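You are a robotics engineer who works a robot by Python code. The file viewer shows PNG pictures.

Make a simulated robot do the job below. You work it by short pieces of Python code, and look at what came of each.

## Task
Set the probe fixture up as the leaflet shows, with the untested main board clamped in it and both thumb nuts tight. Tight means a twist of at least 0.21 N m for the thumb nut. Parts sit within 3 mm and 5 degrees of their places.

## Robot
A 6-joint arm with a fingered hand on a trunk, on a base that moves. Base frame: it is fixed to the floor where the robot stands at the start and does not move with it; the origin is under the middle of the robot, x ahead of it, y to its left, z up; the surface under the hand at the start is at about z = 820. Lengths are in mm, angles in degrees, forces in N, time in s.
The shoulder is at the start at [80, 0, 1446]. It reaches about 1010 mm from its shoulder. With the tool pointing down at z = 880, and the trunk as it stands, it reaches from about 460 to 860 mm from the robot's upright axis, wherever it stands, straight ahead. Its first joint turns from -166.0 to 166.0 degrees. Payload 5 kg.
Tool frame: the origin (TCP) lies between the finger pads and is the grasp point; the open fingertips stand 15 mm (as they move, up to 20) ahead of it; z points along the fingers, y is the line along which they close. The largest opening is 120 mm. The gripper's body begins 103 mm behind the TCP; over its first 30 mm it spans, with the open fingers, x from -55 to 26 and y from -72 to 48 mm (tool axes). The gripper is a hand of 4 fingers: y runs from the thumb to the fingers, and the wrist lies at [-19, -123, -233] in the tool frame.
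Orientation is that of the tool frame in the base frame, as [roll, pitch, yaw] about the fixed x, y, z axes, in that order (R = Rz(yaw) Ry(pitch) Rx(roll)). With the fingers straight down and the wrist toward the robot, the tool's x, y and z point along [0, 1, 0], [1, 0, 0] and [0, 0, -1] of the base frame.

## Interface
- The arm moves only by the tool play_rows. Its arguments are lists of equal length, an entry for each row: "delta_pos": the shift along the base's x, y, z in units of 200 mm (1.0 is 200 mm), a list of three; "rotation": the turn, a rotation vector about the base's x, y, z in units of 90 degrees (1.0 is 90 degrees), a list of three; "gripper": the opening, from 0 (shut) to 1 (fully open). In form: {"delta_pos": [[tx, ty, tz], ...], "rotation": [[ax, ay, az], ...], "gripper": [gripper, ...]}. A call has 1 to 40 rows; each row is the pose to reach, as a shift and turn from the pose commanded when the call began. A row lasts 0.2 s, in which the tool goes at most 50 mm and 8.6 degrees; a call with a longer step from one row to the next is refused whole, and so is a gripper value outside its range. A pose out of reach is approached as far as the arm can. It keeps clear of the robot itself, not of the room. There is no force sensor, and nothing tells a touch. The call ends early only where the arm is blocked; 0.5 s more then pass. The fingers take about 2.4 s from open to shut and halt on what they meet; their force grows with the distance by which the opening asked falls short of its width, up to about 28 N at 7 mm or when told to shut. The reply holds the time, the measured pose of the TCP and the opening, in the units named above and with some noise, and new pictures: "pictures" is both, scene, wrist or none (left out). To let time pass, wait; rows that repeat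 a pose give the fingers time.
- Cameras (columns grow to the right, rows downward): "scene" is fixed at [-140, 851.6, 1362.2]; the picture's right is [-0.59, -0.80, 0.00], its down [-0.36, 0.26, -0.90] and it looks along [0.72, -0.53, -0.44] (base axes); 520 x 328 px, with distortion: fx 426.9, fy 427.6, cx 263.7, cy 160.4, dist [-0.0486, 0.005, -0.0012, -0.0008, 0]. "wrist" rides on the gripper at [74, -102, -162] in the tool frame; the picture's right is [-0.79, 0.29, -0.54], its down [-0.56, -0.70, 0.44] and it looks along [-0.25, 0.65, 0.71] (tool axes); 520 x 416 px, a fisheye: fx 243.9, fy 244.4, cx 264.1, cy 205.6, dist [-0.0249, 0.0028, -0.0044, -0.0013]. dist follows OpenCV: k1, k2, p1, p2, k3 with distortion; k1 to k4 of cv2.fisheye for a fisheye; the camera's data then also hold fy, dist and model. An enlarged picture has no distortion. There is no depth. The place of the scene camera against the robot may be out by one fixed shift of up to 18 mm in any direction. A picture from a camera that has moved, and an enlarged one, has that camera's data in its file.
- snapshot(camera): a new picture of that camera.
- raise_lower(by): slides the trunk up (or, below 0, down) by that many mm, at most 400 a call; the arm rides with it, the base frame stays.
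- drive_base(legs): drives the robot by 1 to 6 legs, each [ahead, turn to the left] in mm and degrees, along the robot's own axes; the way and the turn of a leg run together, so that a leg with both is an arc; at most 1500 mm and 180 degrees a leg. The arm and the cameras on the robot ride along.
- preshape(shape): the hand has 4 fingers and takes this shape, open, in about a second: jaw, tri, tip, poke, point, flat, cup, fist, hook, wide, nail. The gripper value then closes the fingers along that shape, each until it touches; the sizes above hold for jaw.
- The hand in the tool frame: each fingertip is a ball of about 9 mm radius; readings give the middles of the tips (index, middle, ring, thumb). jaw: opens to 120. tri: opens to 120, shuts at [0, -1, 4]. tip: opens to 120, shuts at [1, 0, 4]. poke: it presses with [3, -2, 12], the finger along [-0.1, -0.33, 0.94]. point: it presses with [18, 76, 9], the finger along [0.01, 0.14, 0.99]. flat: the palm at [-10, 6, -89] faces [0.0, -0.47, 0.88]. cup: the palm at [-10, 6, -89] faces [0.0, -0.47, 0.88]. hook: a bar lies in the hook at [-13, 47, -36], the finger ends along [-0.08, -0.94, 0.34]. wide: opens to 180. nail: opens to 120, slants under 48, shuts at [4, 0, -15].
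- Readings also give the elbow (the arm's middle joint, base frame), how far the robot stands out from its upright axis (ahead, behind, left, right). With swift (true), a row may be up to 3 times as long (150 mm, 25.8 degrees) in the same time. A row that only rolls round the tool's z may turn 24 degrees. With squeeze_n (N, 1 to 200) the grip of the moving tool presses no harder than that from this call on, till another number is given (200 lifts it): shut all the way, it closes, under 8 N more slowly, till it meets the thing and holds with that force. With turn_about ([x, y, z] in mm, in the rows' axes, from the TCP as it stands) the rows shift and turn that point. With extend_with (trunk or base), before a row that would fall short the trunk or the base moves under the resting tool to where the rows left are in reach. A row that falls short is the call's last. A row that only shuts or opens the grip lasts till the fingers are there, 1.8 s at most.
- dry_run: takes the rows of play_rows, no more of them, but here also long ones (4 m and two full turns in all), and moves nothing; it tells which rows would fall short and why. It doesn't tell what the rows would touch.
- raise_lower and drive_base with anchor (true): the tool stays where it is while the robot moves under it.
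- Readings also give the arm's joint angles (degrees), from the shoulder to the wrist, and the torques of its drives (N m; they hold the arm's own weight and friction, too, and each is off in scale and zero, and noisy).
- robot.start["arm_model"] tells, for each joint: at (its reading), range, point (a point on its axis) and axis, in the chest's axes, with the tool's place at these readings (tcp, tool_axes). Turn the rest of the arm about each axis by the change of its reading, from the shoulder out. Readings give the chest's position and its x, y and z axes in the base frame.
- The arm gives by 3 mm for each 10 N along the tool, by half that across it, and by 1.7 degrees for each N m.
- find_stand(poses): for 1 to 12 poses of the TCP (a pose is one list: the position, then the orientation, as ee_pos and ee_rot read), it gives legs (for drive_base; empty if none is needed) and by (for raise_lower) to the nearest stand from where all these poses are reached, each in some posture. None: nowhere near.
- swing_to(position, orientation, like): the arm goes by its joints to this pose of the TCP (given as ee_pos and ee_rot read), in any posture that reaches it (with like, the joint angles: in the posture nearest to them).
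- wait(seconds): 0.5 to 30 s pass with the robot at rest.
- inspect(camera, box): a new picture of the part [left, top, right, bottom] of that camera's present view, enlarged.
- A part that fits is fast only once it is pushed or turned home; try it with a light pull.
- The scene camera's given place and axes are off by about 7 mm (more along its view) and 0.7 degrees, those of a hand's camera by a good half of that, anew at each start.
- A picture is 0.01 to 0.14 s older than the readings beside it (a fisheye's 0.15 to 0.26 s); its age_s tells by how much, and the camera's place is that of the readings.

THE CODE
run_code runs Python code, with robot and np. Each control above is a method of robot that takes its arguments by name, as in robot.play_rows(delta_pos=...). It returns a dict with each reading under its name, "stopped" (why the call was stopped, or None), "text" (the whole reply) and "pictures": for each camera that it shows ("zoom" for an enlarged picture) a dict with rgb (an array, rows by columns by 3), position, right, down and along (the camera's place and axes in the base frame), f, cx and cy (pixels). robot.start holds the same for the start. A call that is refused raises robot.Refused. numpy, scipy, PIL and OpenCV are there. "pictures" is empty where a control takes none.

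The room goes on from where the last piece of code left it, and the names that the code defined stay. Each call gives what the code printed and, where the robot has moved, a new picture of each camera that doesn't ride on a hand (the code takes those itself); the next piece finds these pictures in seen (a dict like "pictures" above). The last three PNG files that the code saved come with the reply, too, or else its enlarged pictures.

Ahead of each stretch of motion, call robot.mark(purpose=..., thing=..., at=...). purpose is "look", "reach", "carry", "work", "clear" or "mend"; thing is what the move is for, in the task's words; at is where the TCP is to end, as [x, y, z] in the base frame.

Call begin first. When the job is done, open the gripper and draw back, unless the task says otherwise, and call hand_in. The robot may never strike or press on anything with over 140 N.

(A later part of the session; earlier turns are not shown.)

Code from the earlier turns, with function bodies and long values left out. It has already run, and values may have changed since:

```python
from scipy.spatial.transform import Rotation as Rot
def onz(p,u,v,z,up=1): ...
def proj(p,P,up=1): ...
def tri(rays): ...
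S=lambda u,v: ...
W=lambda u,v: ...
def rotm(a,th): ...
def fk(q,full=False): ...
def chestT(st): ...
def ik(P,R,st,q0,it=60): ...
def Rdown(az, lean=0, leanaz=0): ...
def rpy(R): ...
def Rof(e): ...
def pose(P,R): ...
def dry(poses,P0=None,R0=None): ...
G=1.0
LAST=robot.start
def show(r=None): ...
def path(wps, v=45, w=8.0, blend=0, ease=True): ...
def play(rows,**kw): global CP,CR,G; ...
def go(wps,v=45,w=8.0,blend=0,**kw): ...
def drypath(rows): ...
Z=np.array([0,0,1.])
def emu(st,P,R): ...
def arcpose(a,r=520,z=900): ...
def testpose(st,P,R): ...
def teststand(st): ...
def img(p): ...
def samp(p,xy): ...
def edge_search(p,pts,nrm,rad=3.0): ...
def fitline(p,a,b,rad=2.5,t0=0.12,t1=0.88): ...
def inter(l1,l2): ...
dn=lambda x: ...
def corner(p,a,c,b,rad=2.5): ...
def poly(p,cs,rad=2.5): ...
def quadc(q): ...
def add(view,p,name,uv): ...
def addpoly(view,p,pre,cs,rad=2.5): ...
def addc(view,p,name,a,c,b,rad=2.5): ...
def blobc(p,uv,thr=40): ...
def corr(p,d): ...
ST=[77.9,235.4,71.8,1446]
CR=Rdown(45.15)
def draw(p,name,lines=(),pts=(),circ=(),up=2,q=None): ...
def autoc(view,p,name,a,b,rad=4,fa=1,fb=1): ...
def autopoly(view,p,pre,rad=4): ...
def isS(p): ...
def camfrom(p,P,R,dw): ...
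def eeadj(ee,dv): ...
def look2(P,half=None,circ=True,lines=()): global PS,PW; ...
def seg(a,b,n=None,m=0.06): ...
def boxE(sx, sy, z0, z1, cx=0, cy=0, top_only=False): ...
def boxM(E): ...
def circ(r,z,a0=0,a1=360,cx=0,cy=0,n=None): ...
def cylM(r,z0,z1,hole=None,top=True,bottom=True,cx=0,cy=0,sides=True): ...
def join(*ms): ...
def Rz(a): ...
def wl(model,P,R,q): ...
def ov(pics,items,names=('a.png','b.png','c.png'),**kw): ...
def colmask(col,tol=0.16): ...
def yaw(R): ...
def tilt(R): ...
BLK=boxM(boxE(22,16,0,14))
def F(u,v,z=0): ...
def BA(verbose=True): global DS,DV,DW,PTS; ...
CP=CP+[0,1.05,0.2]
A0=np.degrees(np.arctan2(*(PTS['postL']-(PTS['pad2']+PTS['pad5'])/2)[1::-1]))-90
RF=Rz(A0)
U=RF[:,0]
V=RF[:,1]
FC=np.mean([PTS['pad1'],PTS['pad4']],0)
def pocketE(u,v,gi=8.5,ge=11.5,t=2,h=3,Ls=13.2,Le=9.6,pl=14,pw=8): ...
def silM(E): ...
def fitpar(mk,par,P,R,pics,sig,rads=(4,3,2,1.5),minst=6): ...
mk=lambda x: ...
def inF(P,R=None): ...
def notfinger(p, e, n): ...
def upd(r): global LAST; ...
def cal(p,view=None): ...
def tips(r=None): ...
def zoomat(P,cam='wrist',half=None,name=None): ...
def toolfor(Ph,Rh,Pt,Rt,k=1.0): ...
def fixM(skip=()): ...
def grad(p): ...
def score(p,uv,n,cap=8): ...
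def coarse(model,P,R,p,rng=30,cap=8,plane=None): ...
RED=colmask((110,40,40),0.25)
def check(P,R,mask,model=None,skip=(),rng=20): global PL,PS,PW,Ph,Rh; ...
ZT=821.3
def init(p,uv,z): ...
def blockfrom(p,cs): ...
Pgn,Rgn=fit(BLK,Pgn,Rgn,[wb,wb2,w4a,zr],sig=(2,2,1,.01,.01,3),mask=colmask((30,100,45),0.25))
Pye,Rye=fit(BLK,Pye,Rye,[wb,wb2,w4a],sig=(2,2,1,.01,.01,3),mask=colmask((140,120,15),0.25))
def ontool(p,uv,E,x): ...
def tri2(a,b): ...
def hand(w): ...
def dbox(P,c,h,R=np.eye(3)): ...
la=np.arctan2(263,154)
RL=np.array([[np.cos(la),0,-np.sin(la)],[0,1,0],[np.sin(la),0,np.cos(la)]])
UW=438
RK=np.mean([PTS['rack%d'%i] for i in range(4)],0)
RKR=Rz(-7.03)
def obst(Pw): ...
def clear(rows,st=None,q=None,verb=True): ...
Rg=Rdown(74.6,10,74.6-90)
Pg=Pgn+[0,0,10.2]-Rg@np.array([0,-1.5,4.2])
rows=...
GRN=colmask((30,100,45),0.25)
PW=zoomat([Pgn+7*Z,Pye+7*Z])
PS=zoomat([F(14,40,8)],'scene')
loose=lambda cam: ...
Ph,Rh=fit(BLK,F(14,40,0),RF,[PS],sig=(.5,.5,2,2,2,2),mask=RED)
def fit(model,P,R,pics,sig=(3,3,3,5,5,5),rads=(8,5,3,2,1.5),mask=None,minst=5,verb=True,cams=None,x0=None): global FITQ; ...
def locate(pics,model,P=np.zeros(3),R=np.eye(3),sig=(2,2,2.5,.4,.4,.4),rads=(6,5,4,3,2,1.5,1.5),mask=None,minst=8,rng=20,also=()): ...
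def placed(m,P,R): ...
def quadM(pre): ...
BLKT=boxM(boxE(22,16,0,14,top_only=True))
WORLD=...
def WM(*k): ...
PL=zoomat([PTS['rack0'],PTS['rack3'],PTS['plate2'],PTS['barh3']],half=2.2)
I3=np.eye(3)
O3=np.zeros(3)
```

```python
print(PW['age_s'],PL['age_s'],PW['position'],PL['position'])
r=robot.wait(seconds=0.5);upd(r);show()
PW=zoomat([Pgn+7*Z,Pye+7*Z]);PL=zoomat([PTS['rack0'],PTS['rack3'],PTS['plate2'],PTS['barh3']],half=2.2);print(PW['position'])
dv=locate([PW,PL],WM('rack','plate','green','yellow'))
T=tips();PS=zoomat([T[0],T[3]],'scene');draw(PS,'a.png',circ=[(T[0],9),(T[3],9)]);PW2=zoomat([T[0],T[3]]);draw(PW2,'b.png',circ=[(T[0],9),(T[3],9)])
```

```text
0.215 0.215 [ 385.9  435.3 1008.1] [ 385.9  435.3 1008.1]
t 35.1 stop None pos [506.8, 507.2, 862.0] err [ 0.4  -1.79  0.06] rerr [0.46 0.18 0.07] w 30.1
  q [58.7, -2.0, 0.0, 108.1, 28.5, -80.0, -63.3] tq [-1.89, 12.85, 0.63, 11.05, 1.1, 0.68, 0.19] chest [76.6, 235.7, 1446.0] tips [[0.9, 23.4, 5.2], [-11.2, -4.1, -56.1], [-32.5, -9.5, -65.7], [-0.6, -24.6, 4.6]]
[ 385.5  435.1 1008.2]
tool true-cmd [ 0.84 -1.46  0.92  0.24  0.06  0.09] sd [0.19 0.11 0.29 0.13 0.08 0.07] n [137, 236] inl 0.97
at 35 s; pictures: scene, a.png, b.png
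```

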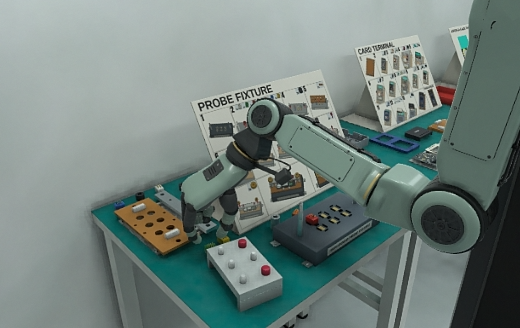

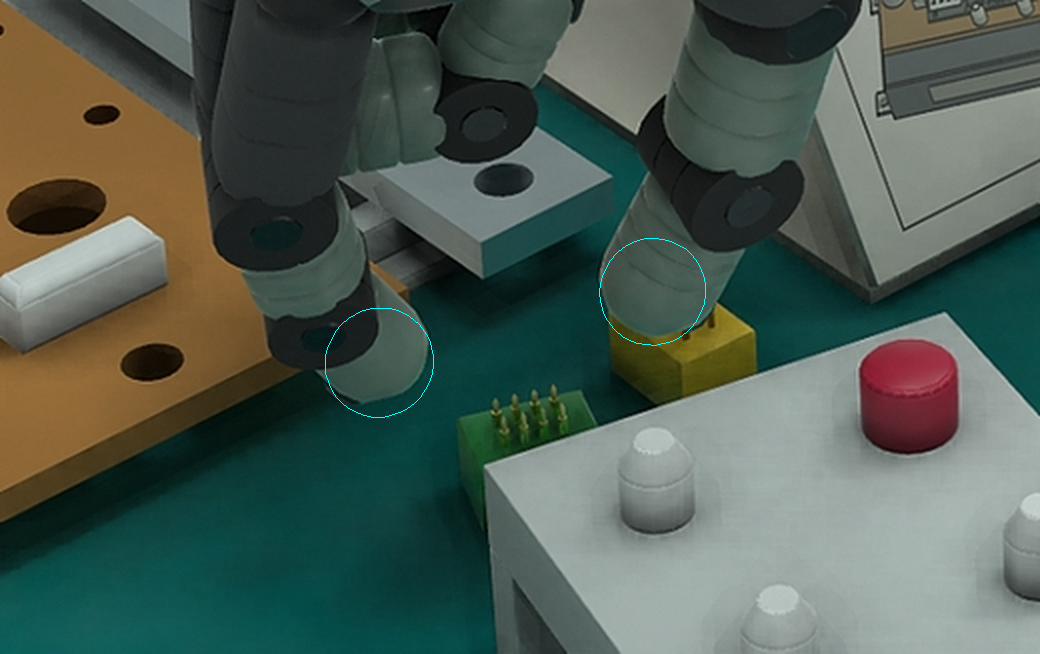

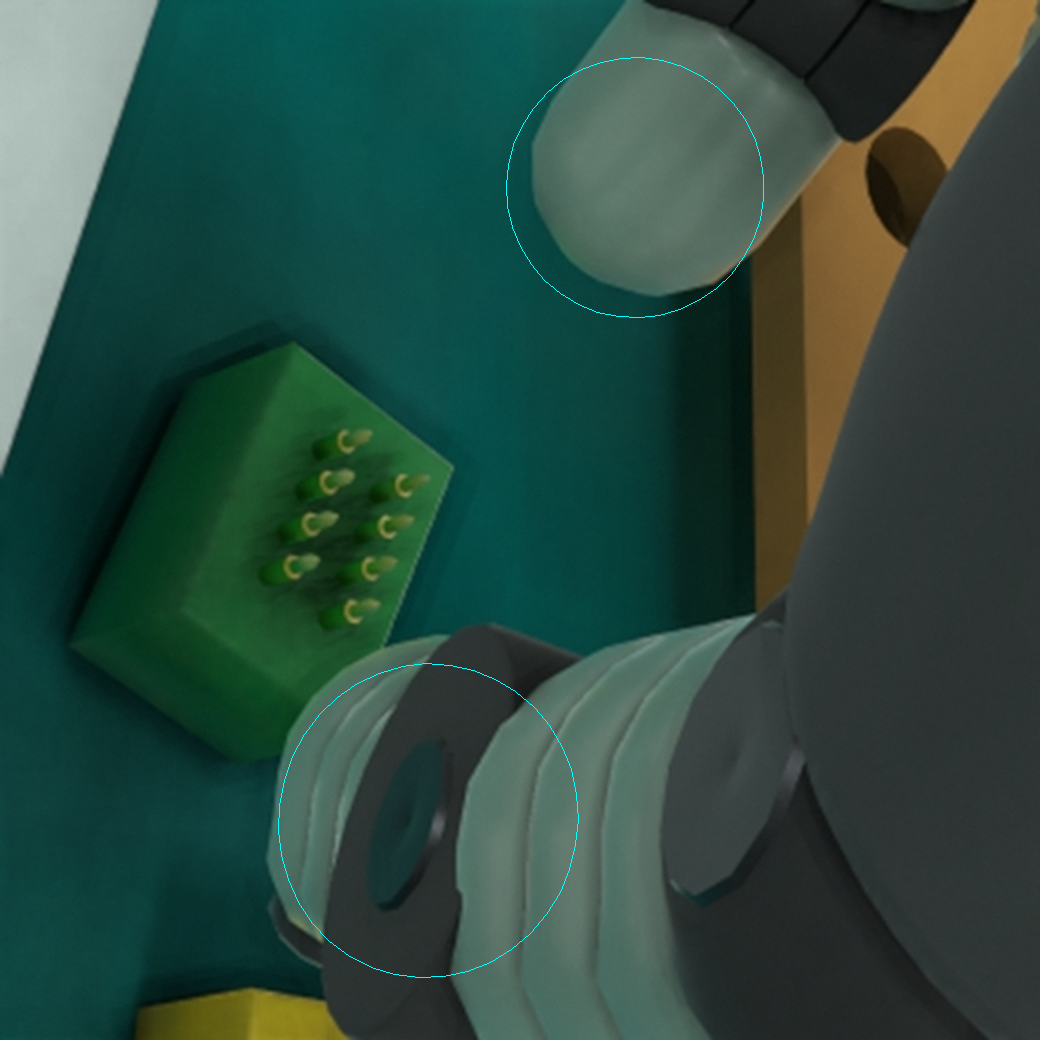

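```python
CUM=np.zeros(3)
def sync(dv):
    global CP,CR,CUM
    CP,CR=eeadj((CP,CR),dv);CUM=CUM+dv[:3]
def settle(rows,k=(0.06,0.008)):
    # slow the last step out over two more rows so that the lagging wrist picture is fresh
    Pp,Rp=(rows[-2][0],rows[-2][1]) if len(rows)>1 else (CP,CR);P,R,g=rows[-1];d=np.array(P)-Pp;L=np.linalg.norm(d)+1e-9;rv=Rot.from_matrix(R@Rp.T).as_rotvec()
    out=list(rows[:-1])
    for f,cap in zip(k,(0.8,0.1)):
        f=min(f,cap/L);out.append((P-f*d,Rot.from_rotvec(-f*rv).as_matrix()@R,g))
    return out+[(P,R,g)]
def grip(g,n=None):
    kw={} if n is None else {'squeeze_n':n}
    return play([(CP,CR,g)],**kw)
sync(dv)
Pg=Pgn+[0,0,9.8]-Rg@np.array([0,-1.2,4.2])
robot.mark(purpose='reach',thing='green probe block',at=list(Pg))
r=play([(Pg+14*Z,Rg,G),(Pg+5*Z,Rg,G),(Pg+1*Z,Rg,G),(Pg,Rg,G)])
r=grip(0,10)
PS=zoomat([Pgn+8*Z],'scene');PW=zoomat([Pgn+8*Z]);PL=zoomat([PTS['rack0'],PTS['rack3'],PTS['plate2'],PTS['barh3']],half=2.2)
dv=locate([PL],WM('rack','plate','yellow'),also=[PW])
Ph,Rh=fit(BLK,Pgn,Rgn,[PW,PS],mask=GRN,minst=3);print(Ph,yaw(Rh),tilt(Rh));ov([PS,PW,PL],[(BLK,Ph,Rh),(BLKT,Pye,Rye)])
```

```text
t 36.1 stop None pos [506.8, 509.4, 835.9] err [0.48 0.7  0.36] rerr [0.05 0.19 0.1 ] w 30.1
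  q [58.0, -2.4, 0.0, 104.1, 28.3, -75.9, -64.8] tq [-1.62, 10.97, 0.75, 8.85, 0.58, 0.51, 0.06] chest [77.9, 234.5, 1446.6] tips [[0.9, 23.4, 5.2], [-11.2, -4.1, -56.1], [-32.5, -9.5, -65.7], [-0.6, -24.6, 4.6]]
t 36.8 stop None pos [507.3, 511.2, 836.8] err [0.98 2.5  1.26] rerr [ 0.31  0.02 -0.05] w 17.8
  q [58.0, -2.4, 0.0, 104.2, 28.5, -75.8, -64.8] tq [-0.84, 9.35, 0.85, 8.52, -0.09, -0.1, 0.02] chest [78.2, 234.8, 1446.5] tips [[-0.3, 20.3, 6.0], [-11.2, -4.1, -56.1], [-32.5, -9.5, -65.7], [-0.2, -19.0, 4.0]]
tool true-cmd [ 1.82  3.7   0.62  0.2  -0.26  0.24] sd [0.37 0.2  0.42 0.23 0.14 0.14] n [182] inl 0.86
fit d [-1.43 -0.26  1.19  0.59  3.79 -0.42] sd [0.31 0.35 0.33 1.75 1.25 1.14] n [22, 55] inl 0.78
[505.28 507.09 822.8 ] -105.82117081998285 [ 3.78 -0.6 ]
at 37 s; pictures: scene, a.png, b.png, c.png
```

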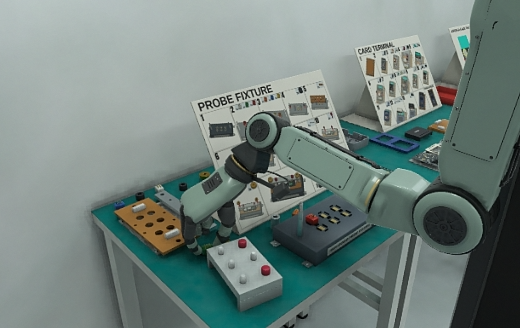

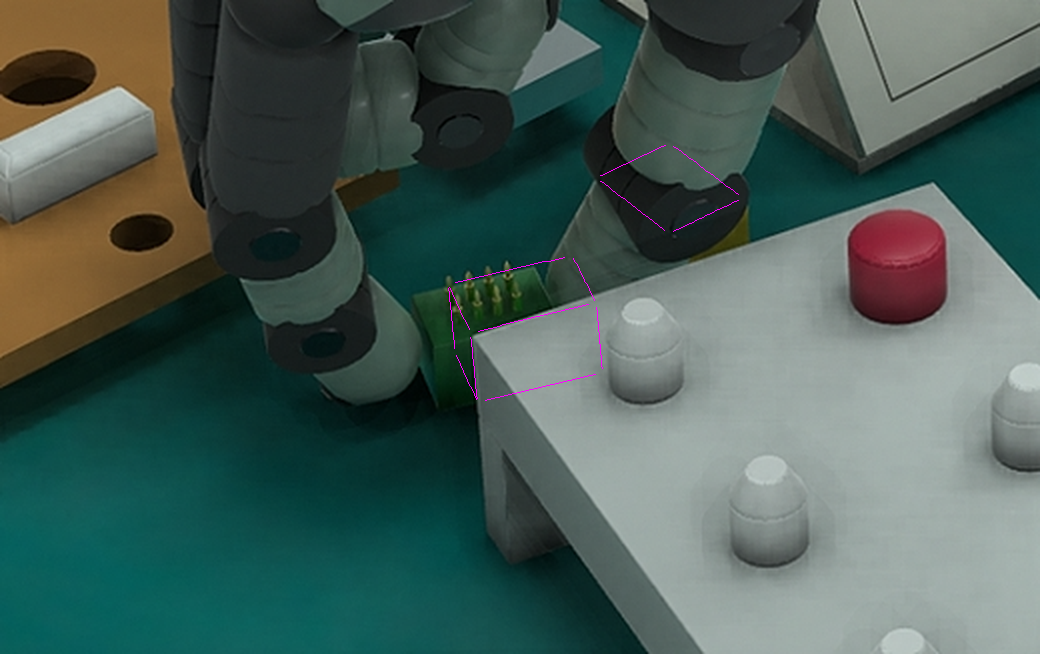

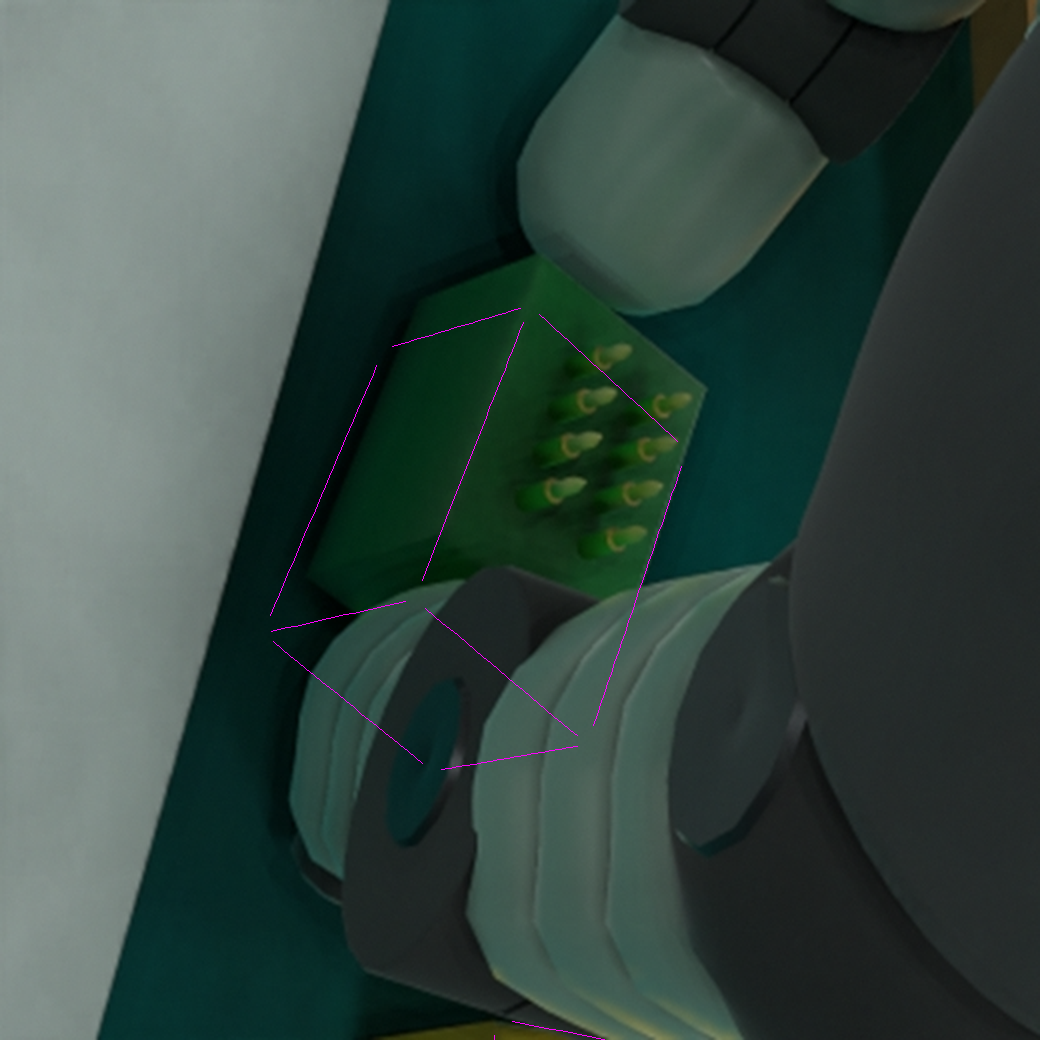

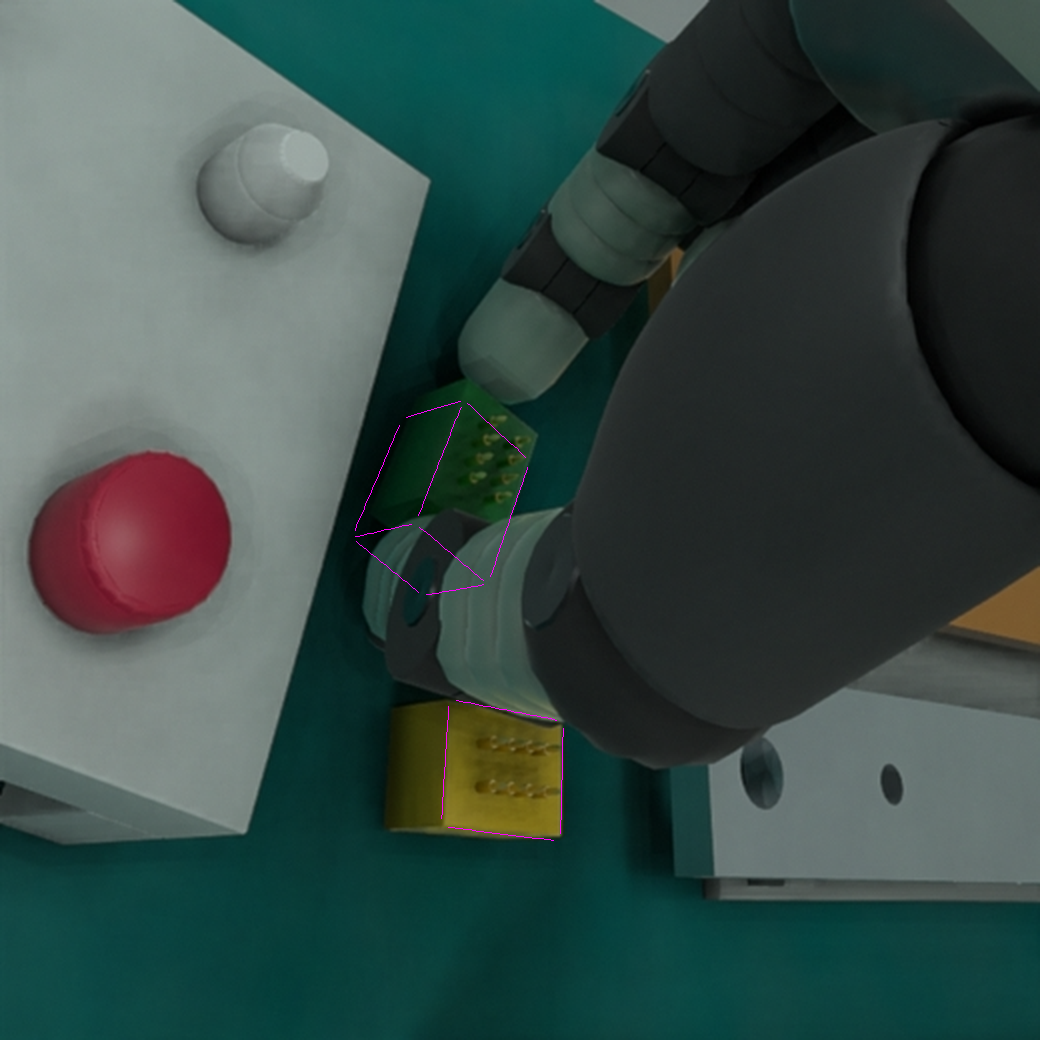

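```python
robot.mark(purpose='mend',thing='green probe block',at=list(CP+[0.5,2,1.8]))
P1=CP+[0.5,2.0,1.8]
r=play([(P1,CR,0),(P1+0.2*Z,CR,0)]);r=robot.wait(seconds=0.5);upd(r);show()
PS=zoomat([Pgn+8*Z],'scene');PW=zoomat([Pgn+8*Z]);PL=zoomat([PTS['rack0'],PTS['rack3'],PTS['plate2'],PTS['barh3']],half=2.2)
dv=locate([PL],WM('rack','plate','yellow'),also=[PW])
P0=Pgn+[1.2,4,0]
Ph,Rh=fit(BLK,P0,Rgn,[PW,PS],mask=GRN,minst=3,x0=np.r_[coarse(BLK,P0,Rgn,PW,plane=True)-P0,0,0,0]);print(Ph,yaw(Rh),tilt(Rh));ov([PS,PW],[(BLK,Ph,Rh),(BLKT,Pye,Rye)])
```

```text
t 37.7 stop None pos [507.0, 513.7, 837.4] err [ 0.18  3.   -0.14] rerr [ 0.15  0.17 -0.08] w 15.4
  q [57.6, -2.3, 0.0, 104.1, 28.1, -75.8, -64.4] tq [-2.05, 11.0, 0.54, 9.77, 0.71, 0.15, 0.19] chest [78.4, 234.6, 1446.5] tips [[1.3, 18.5, 5.6], [-11.0, -4.2, -62.1], [-32.4, -8.1, -71.6], [0.3, -18.3, 3.1]]
t 38.2 stop None pos [506.9, 513.7, 837.4] err [ 0.08  3.   -0.14] rerr [ 0.15  0.17 -0.08] w 15.6
  q [57.6, -2.3, 0.0, 104.1, 28.1, -75.8, -64.4] tq [-1.88, 10.99, 0.55, 9.68, 0.79, 0.1, 0.18] chest [77.9, 235.4, 1445.9] tips [[1.3, 18.5, 5.6], [-10.8, -4.2, -67.0], [-32.8, -7.7, -76.0], [0.3, -18.3, 3.1]]
tool true-cmd [ 1.42  3.   -0.64  0.12 -0.2   0.14] sd [0.4  0.19 0.48 0.29 0.14 0.18] n [180] inl 0.92
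fit d [ 0.25  2.71  0.88 -3.17  2.98  1.37] sd [0.23 0.2  0.22 1.12 0.75 0.55] n [69, 59] inl 0.88
[508.16 514.05 822.49] -103.97736826216358 [2.93 3.2 ]
at 38 s; pictures: scene, a.png, b.png
```

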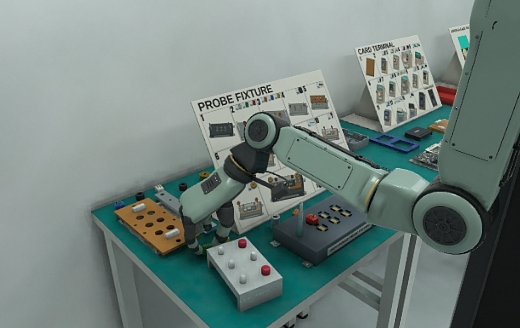

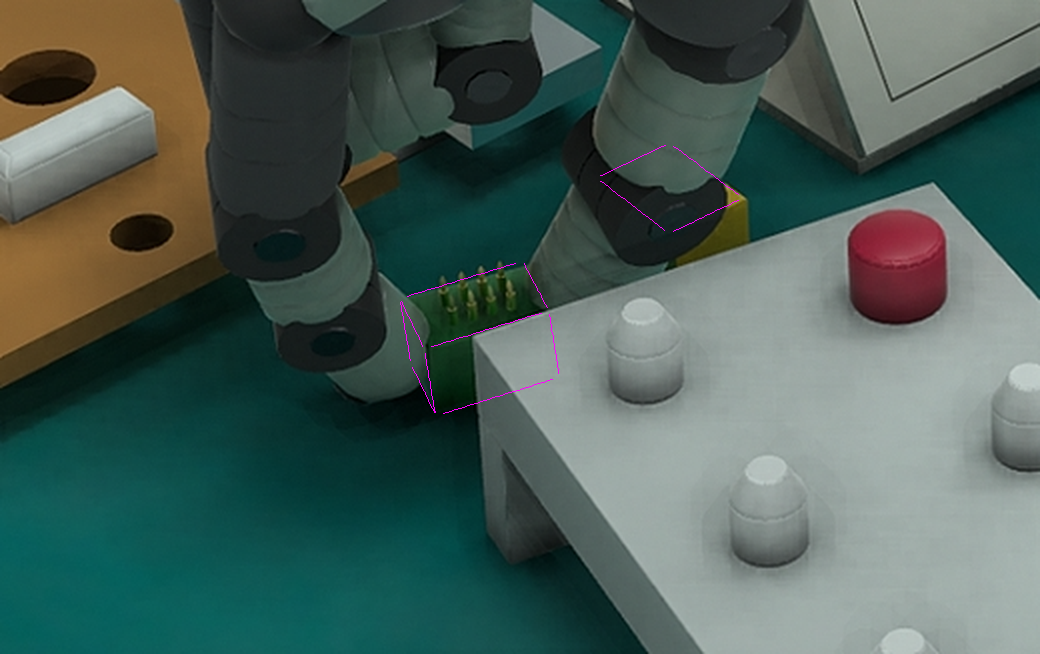

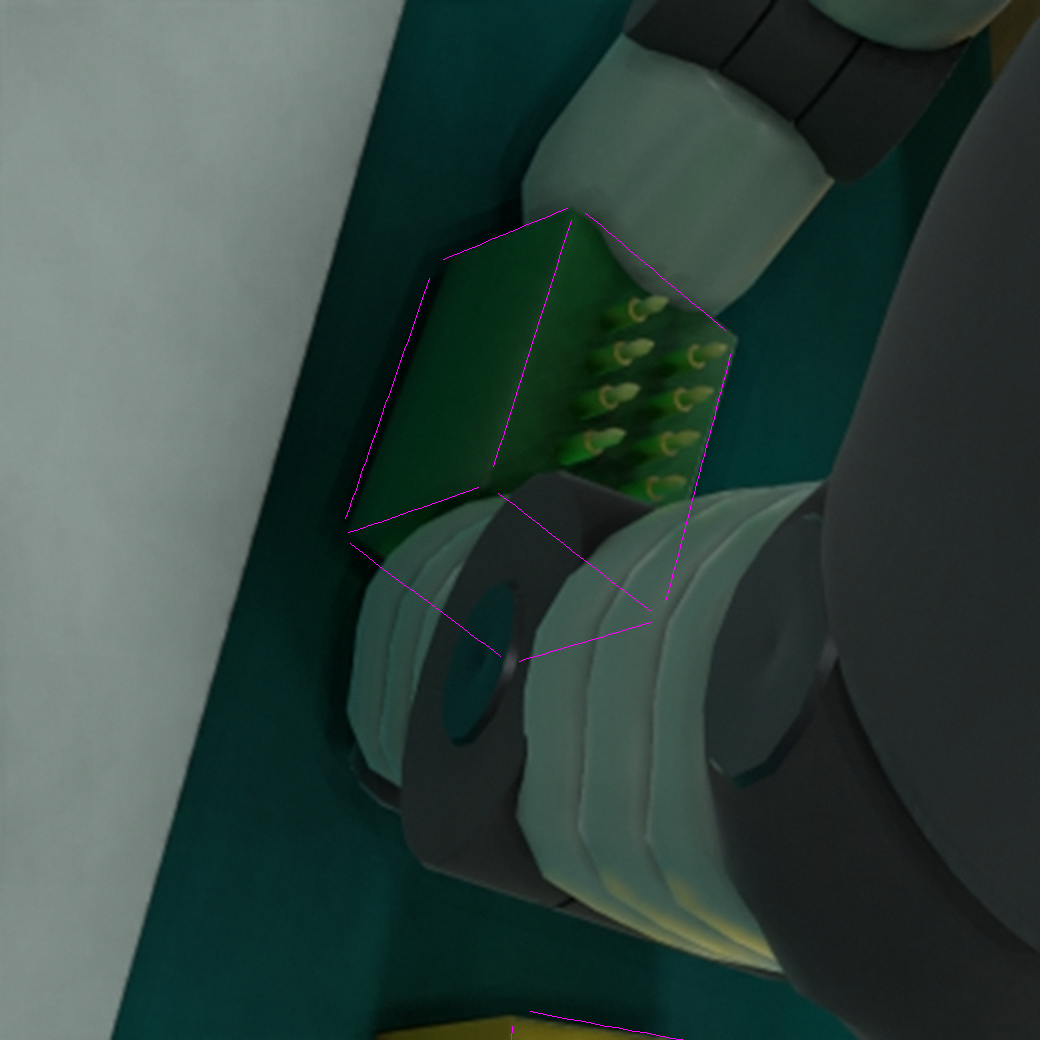

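```python
WORLD.pop('green')
Rt=Rdown(A0,10,A0-90);hin=np.array([0,0,4.2]);tgt=F(14,-40,10.6+8)-Rt@hin
robot.mark(purpose='carry',thing='green probe block',at=list(tgt-8*Z))
rows=path([(CP+[0,0,50],CR,0,25),((490,450,955),Rdown(60,10,-30),0),((450,340,965),Rdown(20,10,-70),0),(tgt+75*Z+8*V,Rt,0),(tgt+25*Z,Rt,0,30),(tgt,Rt,0,15)],blend=0.7);rows=settle(rows);print(len(rows),drypath(rows))
b=clear([(P,R,20/120) for P,R,g in rows+[(tgt-9*Z,Rt,0)]])
assert min(b[0][k][0] for k in('postL','postR','leaf'))>3
r=play(rows)
WORLD['fix']=placed(fixM((0,)),FC,RF)
def check(P,R,mask,model=None,skip=(),rng=20,minst=5,sig=(3,3,3,5,5,5)):
    global PS,PW,PL,Ph,Rh
    model=model or BLK
    PS=zoomat([P+8*Z],'scene');PW=zoomat([P+8*Z]);PL=zoomat([F(u,v) for u in(-30,30) for v in (-55,55)])
    dv=locate([PL,PW],fixM(skip),FC,RF,rng=rng)
    Ph,Rh=fit(model,P,R,[PW,PS],mask=mask,verb=False,minst=minst,sig=sig,x0=np.r_[coarse(model,P,R,PW)-P,0,0,0]);Ph,Rh=fit(model,Ph,Rh,[PW,PS],mask=mask,minst=minst,sig=sig);print(inF(Ph,Rh))
    ov([PS,PW],[(model,Ph,Rh)]);ov([PL],[(fixM(skip),FC,RF)],names=['c.png']);return dv
dv=check(F(14,-40,8),RF,GRN,skip=(0,),minst=3)
```

```text
18 every row is in reach
clear {'postL': (28.9, 8, 15), 'postR': (16.3, 15, 54), 'base': (-0.2, 18, 15), 'rack': (17.6, 0, 19), 'table': (14.5, 0, 15)} ikerr 0.0 qend [ 92. -22.   0. 127.   9. -67. -30.] J6 min -90.0
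t 42.2 stop None pos [433.2, 227.8, 875.0] err [-0.15  0.88 -2.53] rerr [ 0.19  0.12 -0.16] w 17.2
  q [91.6, -22.1, 0.0, 127.7, 8.4, -68.6, -29.3] tq [-2.1, 4.51, 0.73, 11.67, 0.35, 1.21, 0.17] chest [77.9, 235.5, 1445.9] tips [[0.9, 19.6, 4.4], [-10.8, -3.3, -67.8], [-32.5, -5.7, -76.1], [0.8, -17.2, 2.7]]
tool true-cmd [ 1.29  0.39 -1.99  0.16 -0.05  0.3 ] sd [0.08 0.05 0.11 0.14 0.14 0.06] n [1000, 279] inl 0.95
fit d [ 0.99 -0.67 -0.86  0.86  1.48  0.47] sd [0.35 0.22 0.42 1.22 1.31 0.43] n [70, 93] inl 0.87
uvz [ 17.3  -39.54   4.97] rot [1.6  2.52 0.12]
at 42 s; pictures: scene, a.png, b.png, c.png
```

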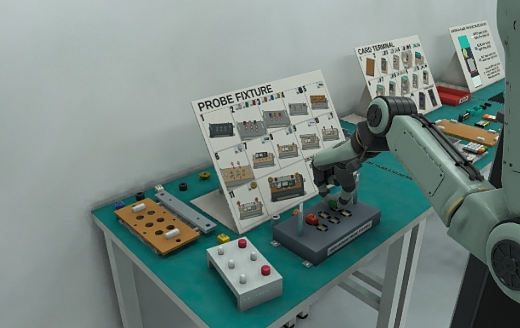

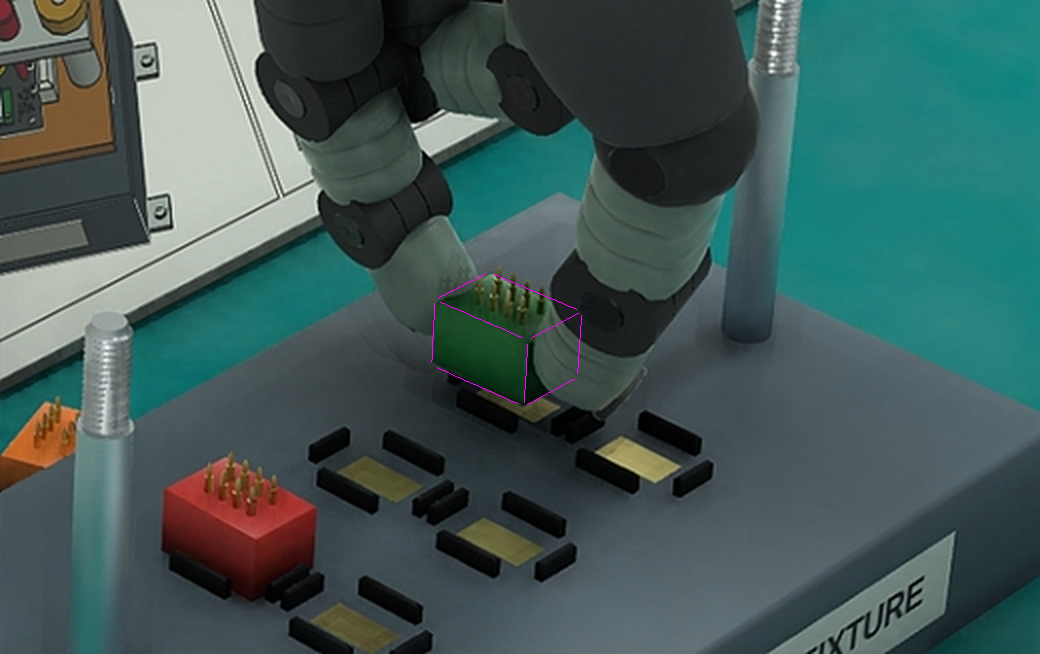

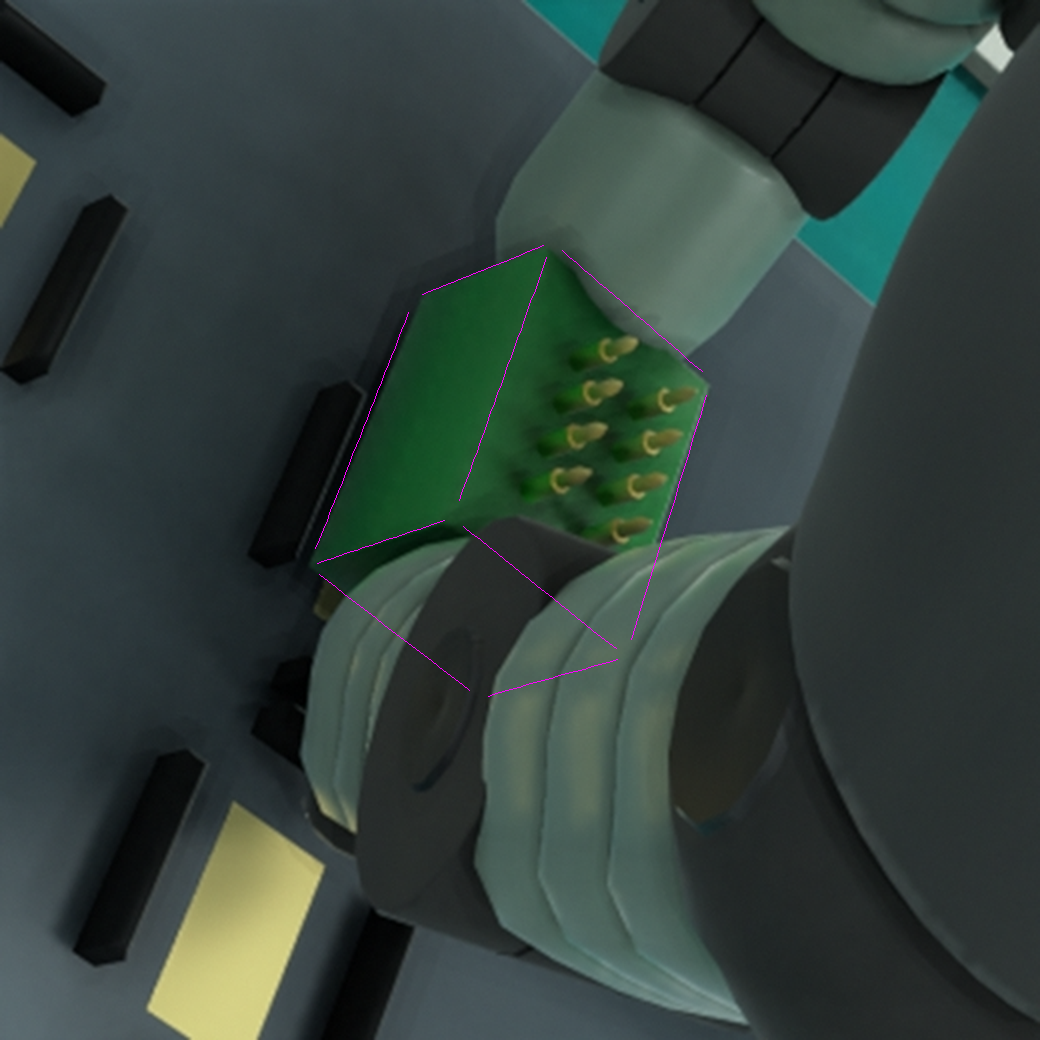

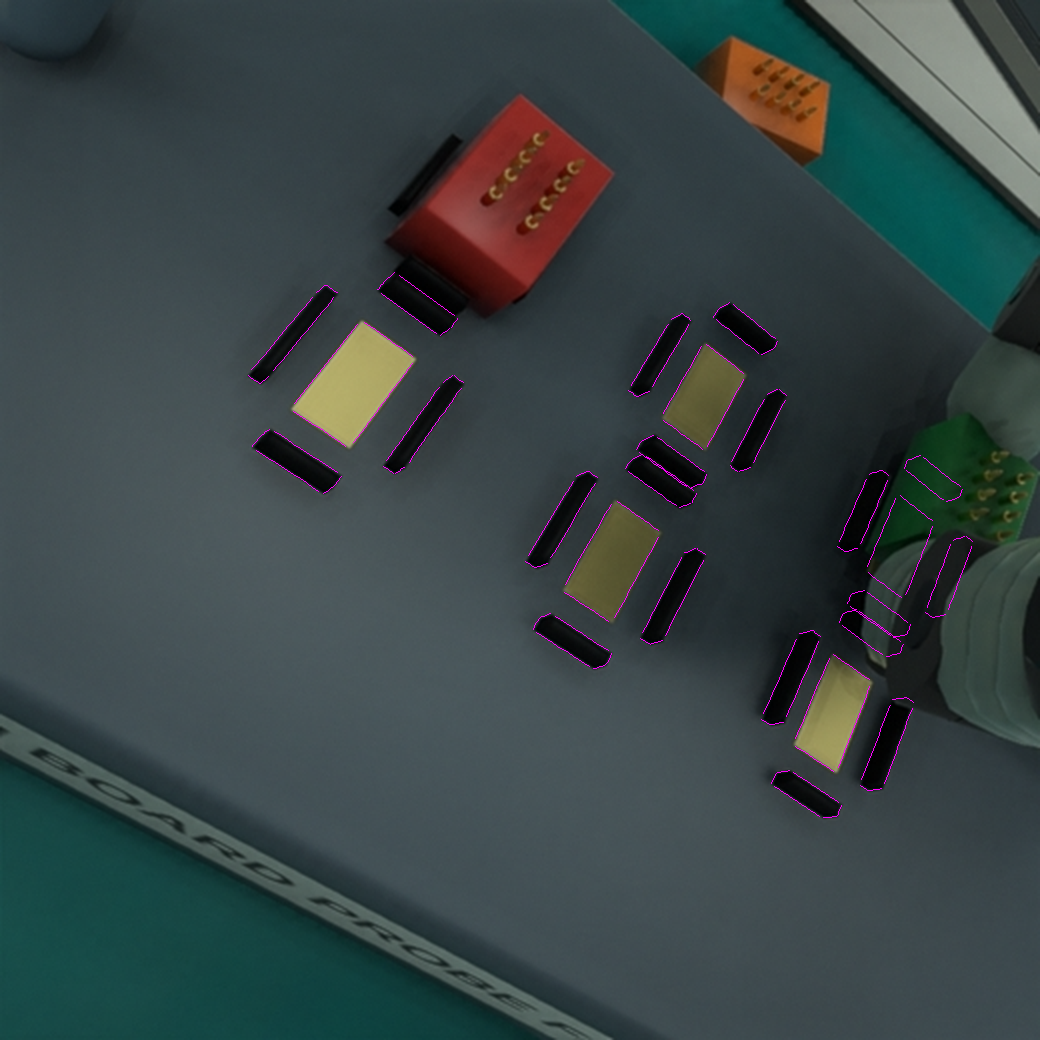

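```python
sync(dv)
Pt,Rt=toolfor(Ph,Rh,F(14,-40,4.6),RF,0.6)
robot.mark(purpose='carry',thing='green probe block',at=list(Pt-4.6*Z))
r=play(settle([(Pt,Rt,0)]))
dv=check(F(14,-40,4.6),RF,GRN,skip=(0,),minst=3)
```

```text
t 43.0 stop None pos [430.5, 227.6, 874.4] err [-0.46  0.87 -0.7 ] rerr [ 0.2   0.12 -0.46] w 17.3
  q [92.2, -23.8, 0.0, 128.2, 9.0, -65.6, -30.3] tq [-2.14, 4.53, 0.74, 11.13, 0.41, 1.05, 0.2] chest [78.3, 235.4, 1445.9] tips [[0.9, 19.6, 4.4], [-10.8, -3.0, -66.7], [-33.0, -6.7, -74.9], [0.8, -17.2, 2.7]]
tool true-cmd [-1.1   0.02  0.1   0.29 -0.01 -0.37] sd [0.08 0.05 0.11 0.14 0.13 0.06] n [926, 287] inl 0.96
fit d [-0.05  0.02  0.07 -0.12 -0.04 -0.  ] sd [0.44 0.25 0.52 0.98 0.98 0.41] n [66, 82] inl 0.89
uvz [ 13.46 -40.11   4.71] rot [-0.45 -1.25 -0.29]
at 43 s; pictures: scene, a.png, b.png, c.png
```

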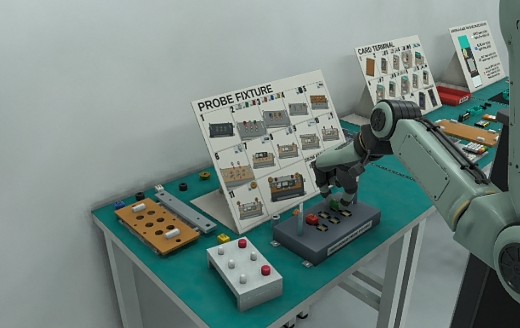

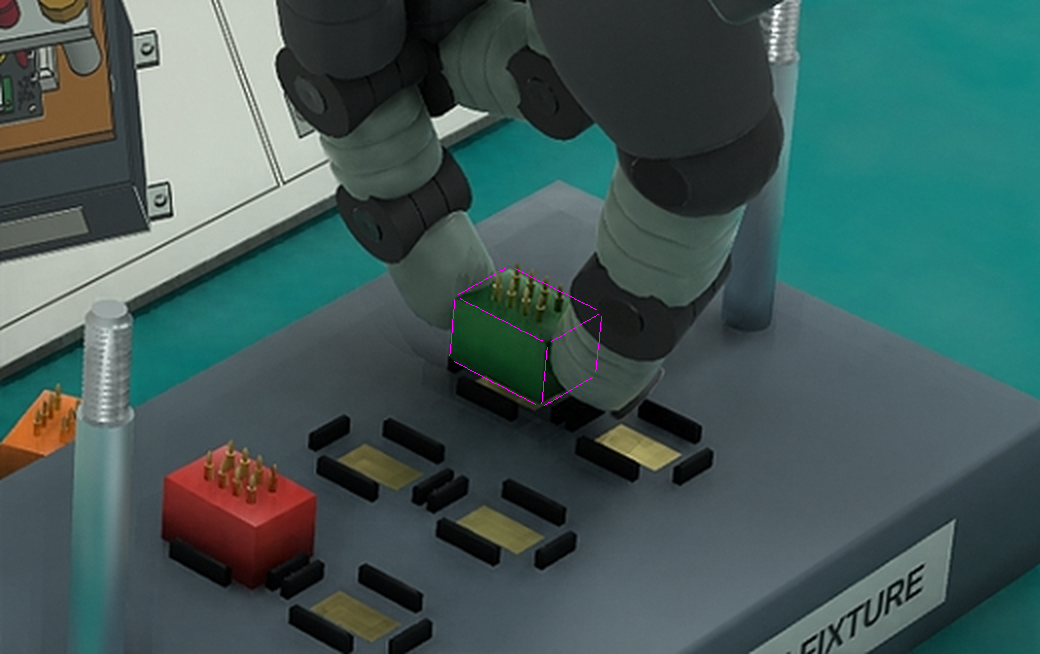

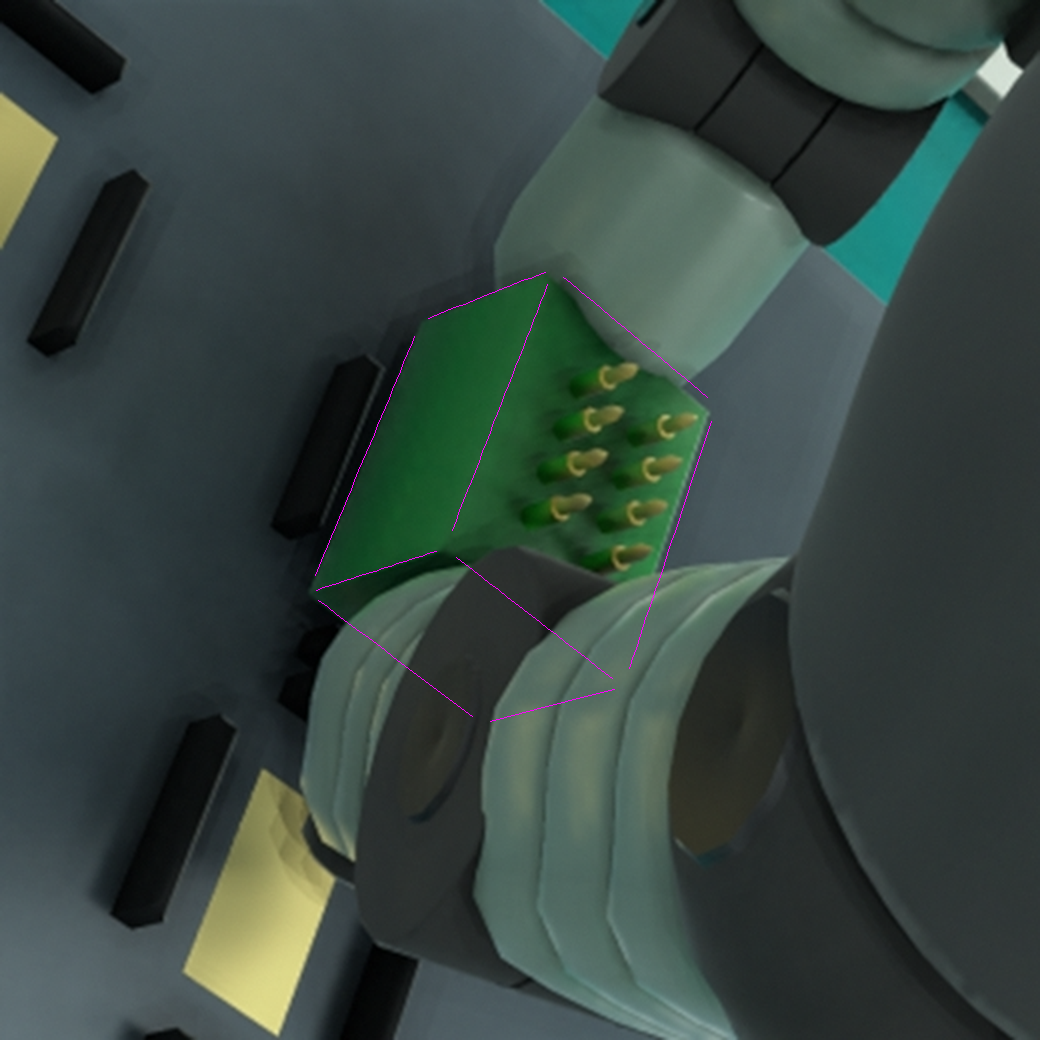

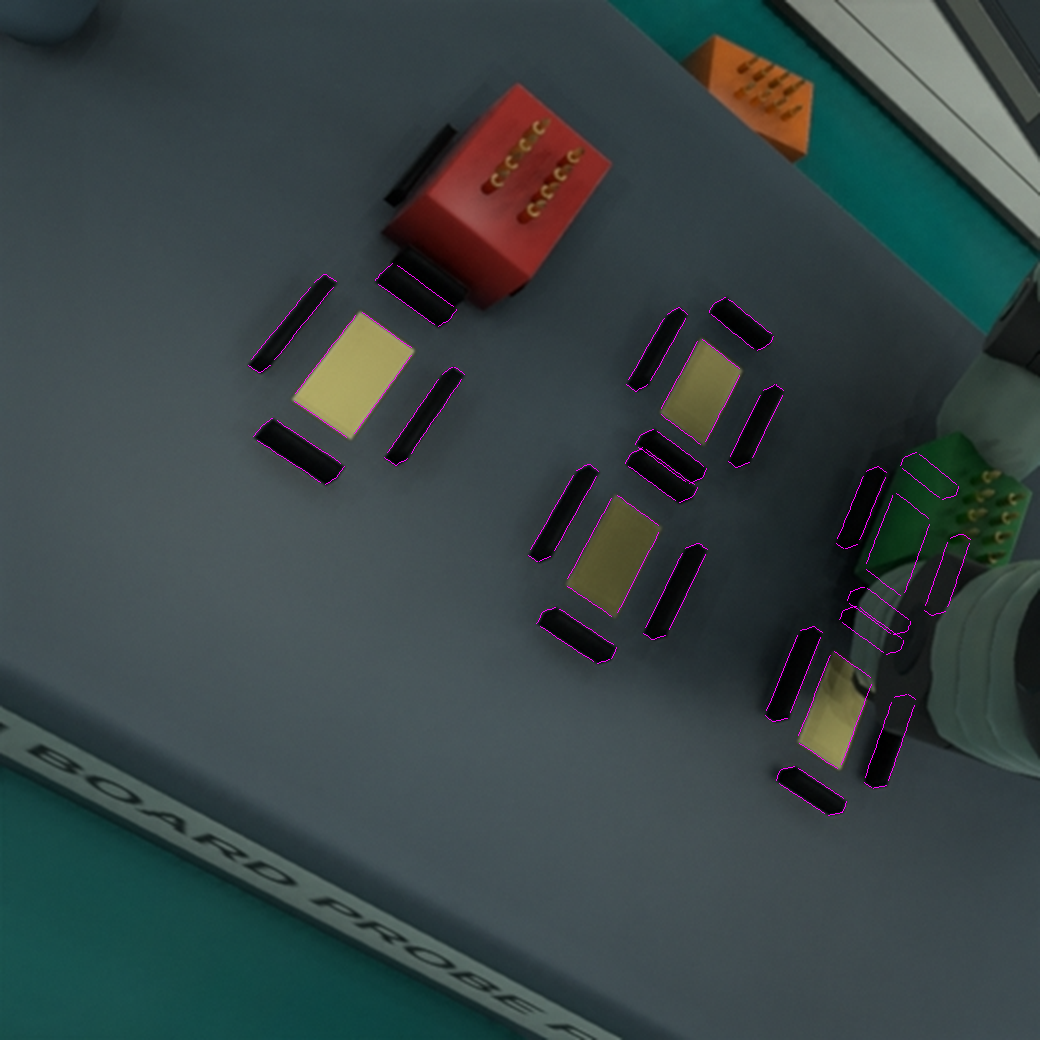

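```python
sync(dv)
P1=CP+0.5*U+0.1*V
r=play([(P1-1.5*Z,CR,0),(P1-3.5*Z,CR,0),(P1-5.3*Z,CR,0),(P1-5.9*Z,CR,0),(P1-6*Z,CR,0)])
dv=check(F(14,-40,0),RF,GRN,skip=(0,),minst=3)
```

```text
t 44.4 stop None pos [430.5, 228.3, 870.7] err [0.15 1.4  1.5 ] rerr [-0.09  0.13 -0.09] w 16.3
  q [92.0, -23.9, 0.0, 127.4, 8.9, -64.7, -30.2] tq [-1.92, 2.46, 0.77, 10.11, 0.4, 0.53, 0.24] chest [77.9, 235.5, 1445.9] tips [[0.9, 19.6, 4.4], [-10.8, -3.0, -66.7], [-33.0, -5.8, -76.2], [-0.5, -17.6, 3.5]]
tool true-cmd [ 0.54  0.41  1.35 -0.02  0.02  0.  ] sd [0.08 0.05 0.11 0.14 0.13 0.06] n [923, 240] inl 0.96
fit d [-0.06  0.03  0.02  0.16  0.28 -0.01] sd [0.62 0.39 0.62 1.23 1.21 0.5 ] n [51, 58] inl 0.94
uvz [ 13.67 -39.74  -0.05] rot [-0.03  1.28  0.26]
at 44 s; pictures: scene, a.png, b.png, c.png
```

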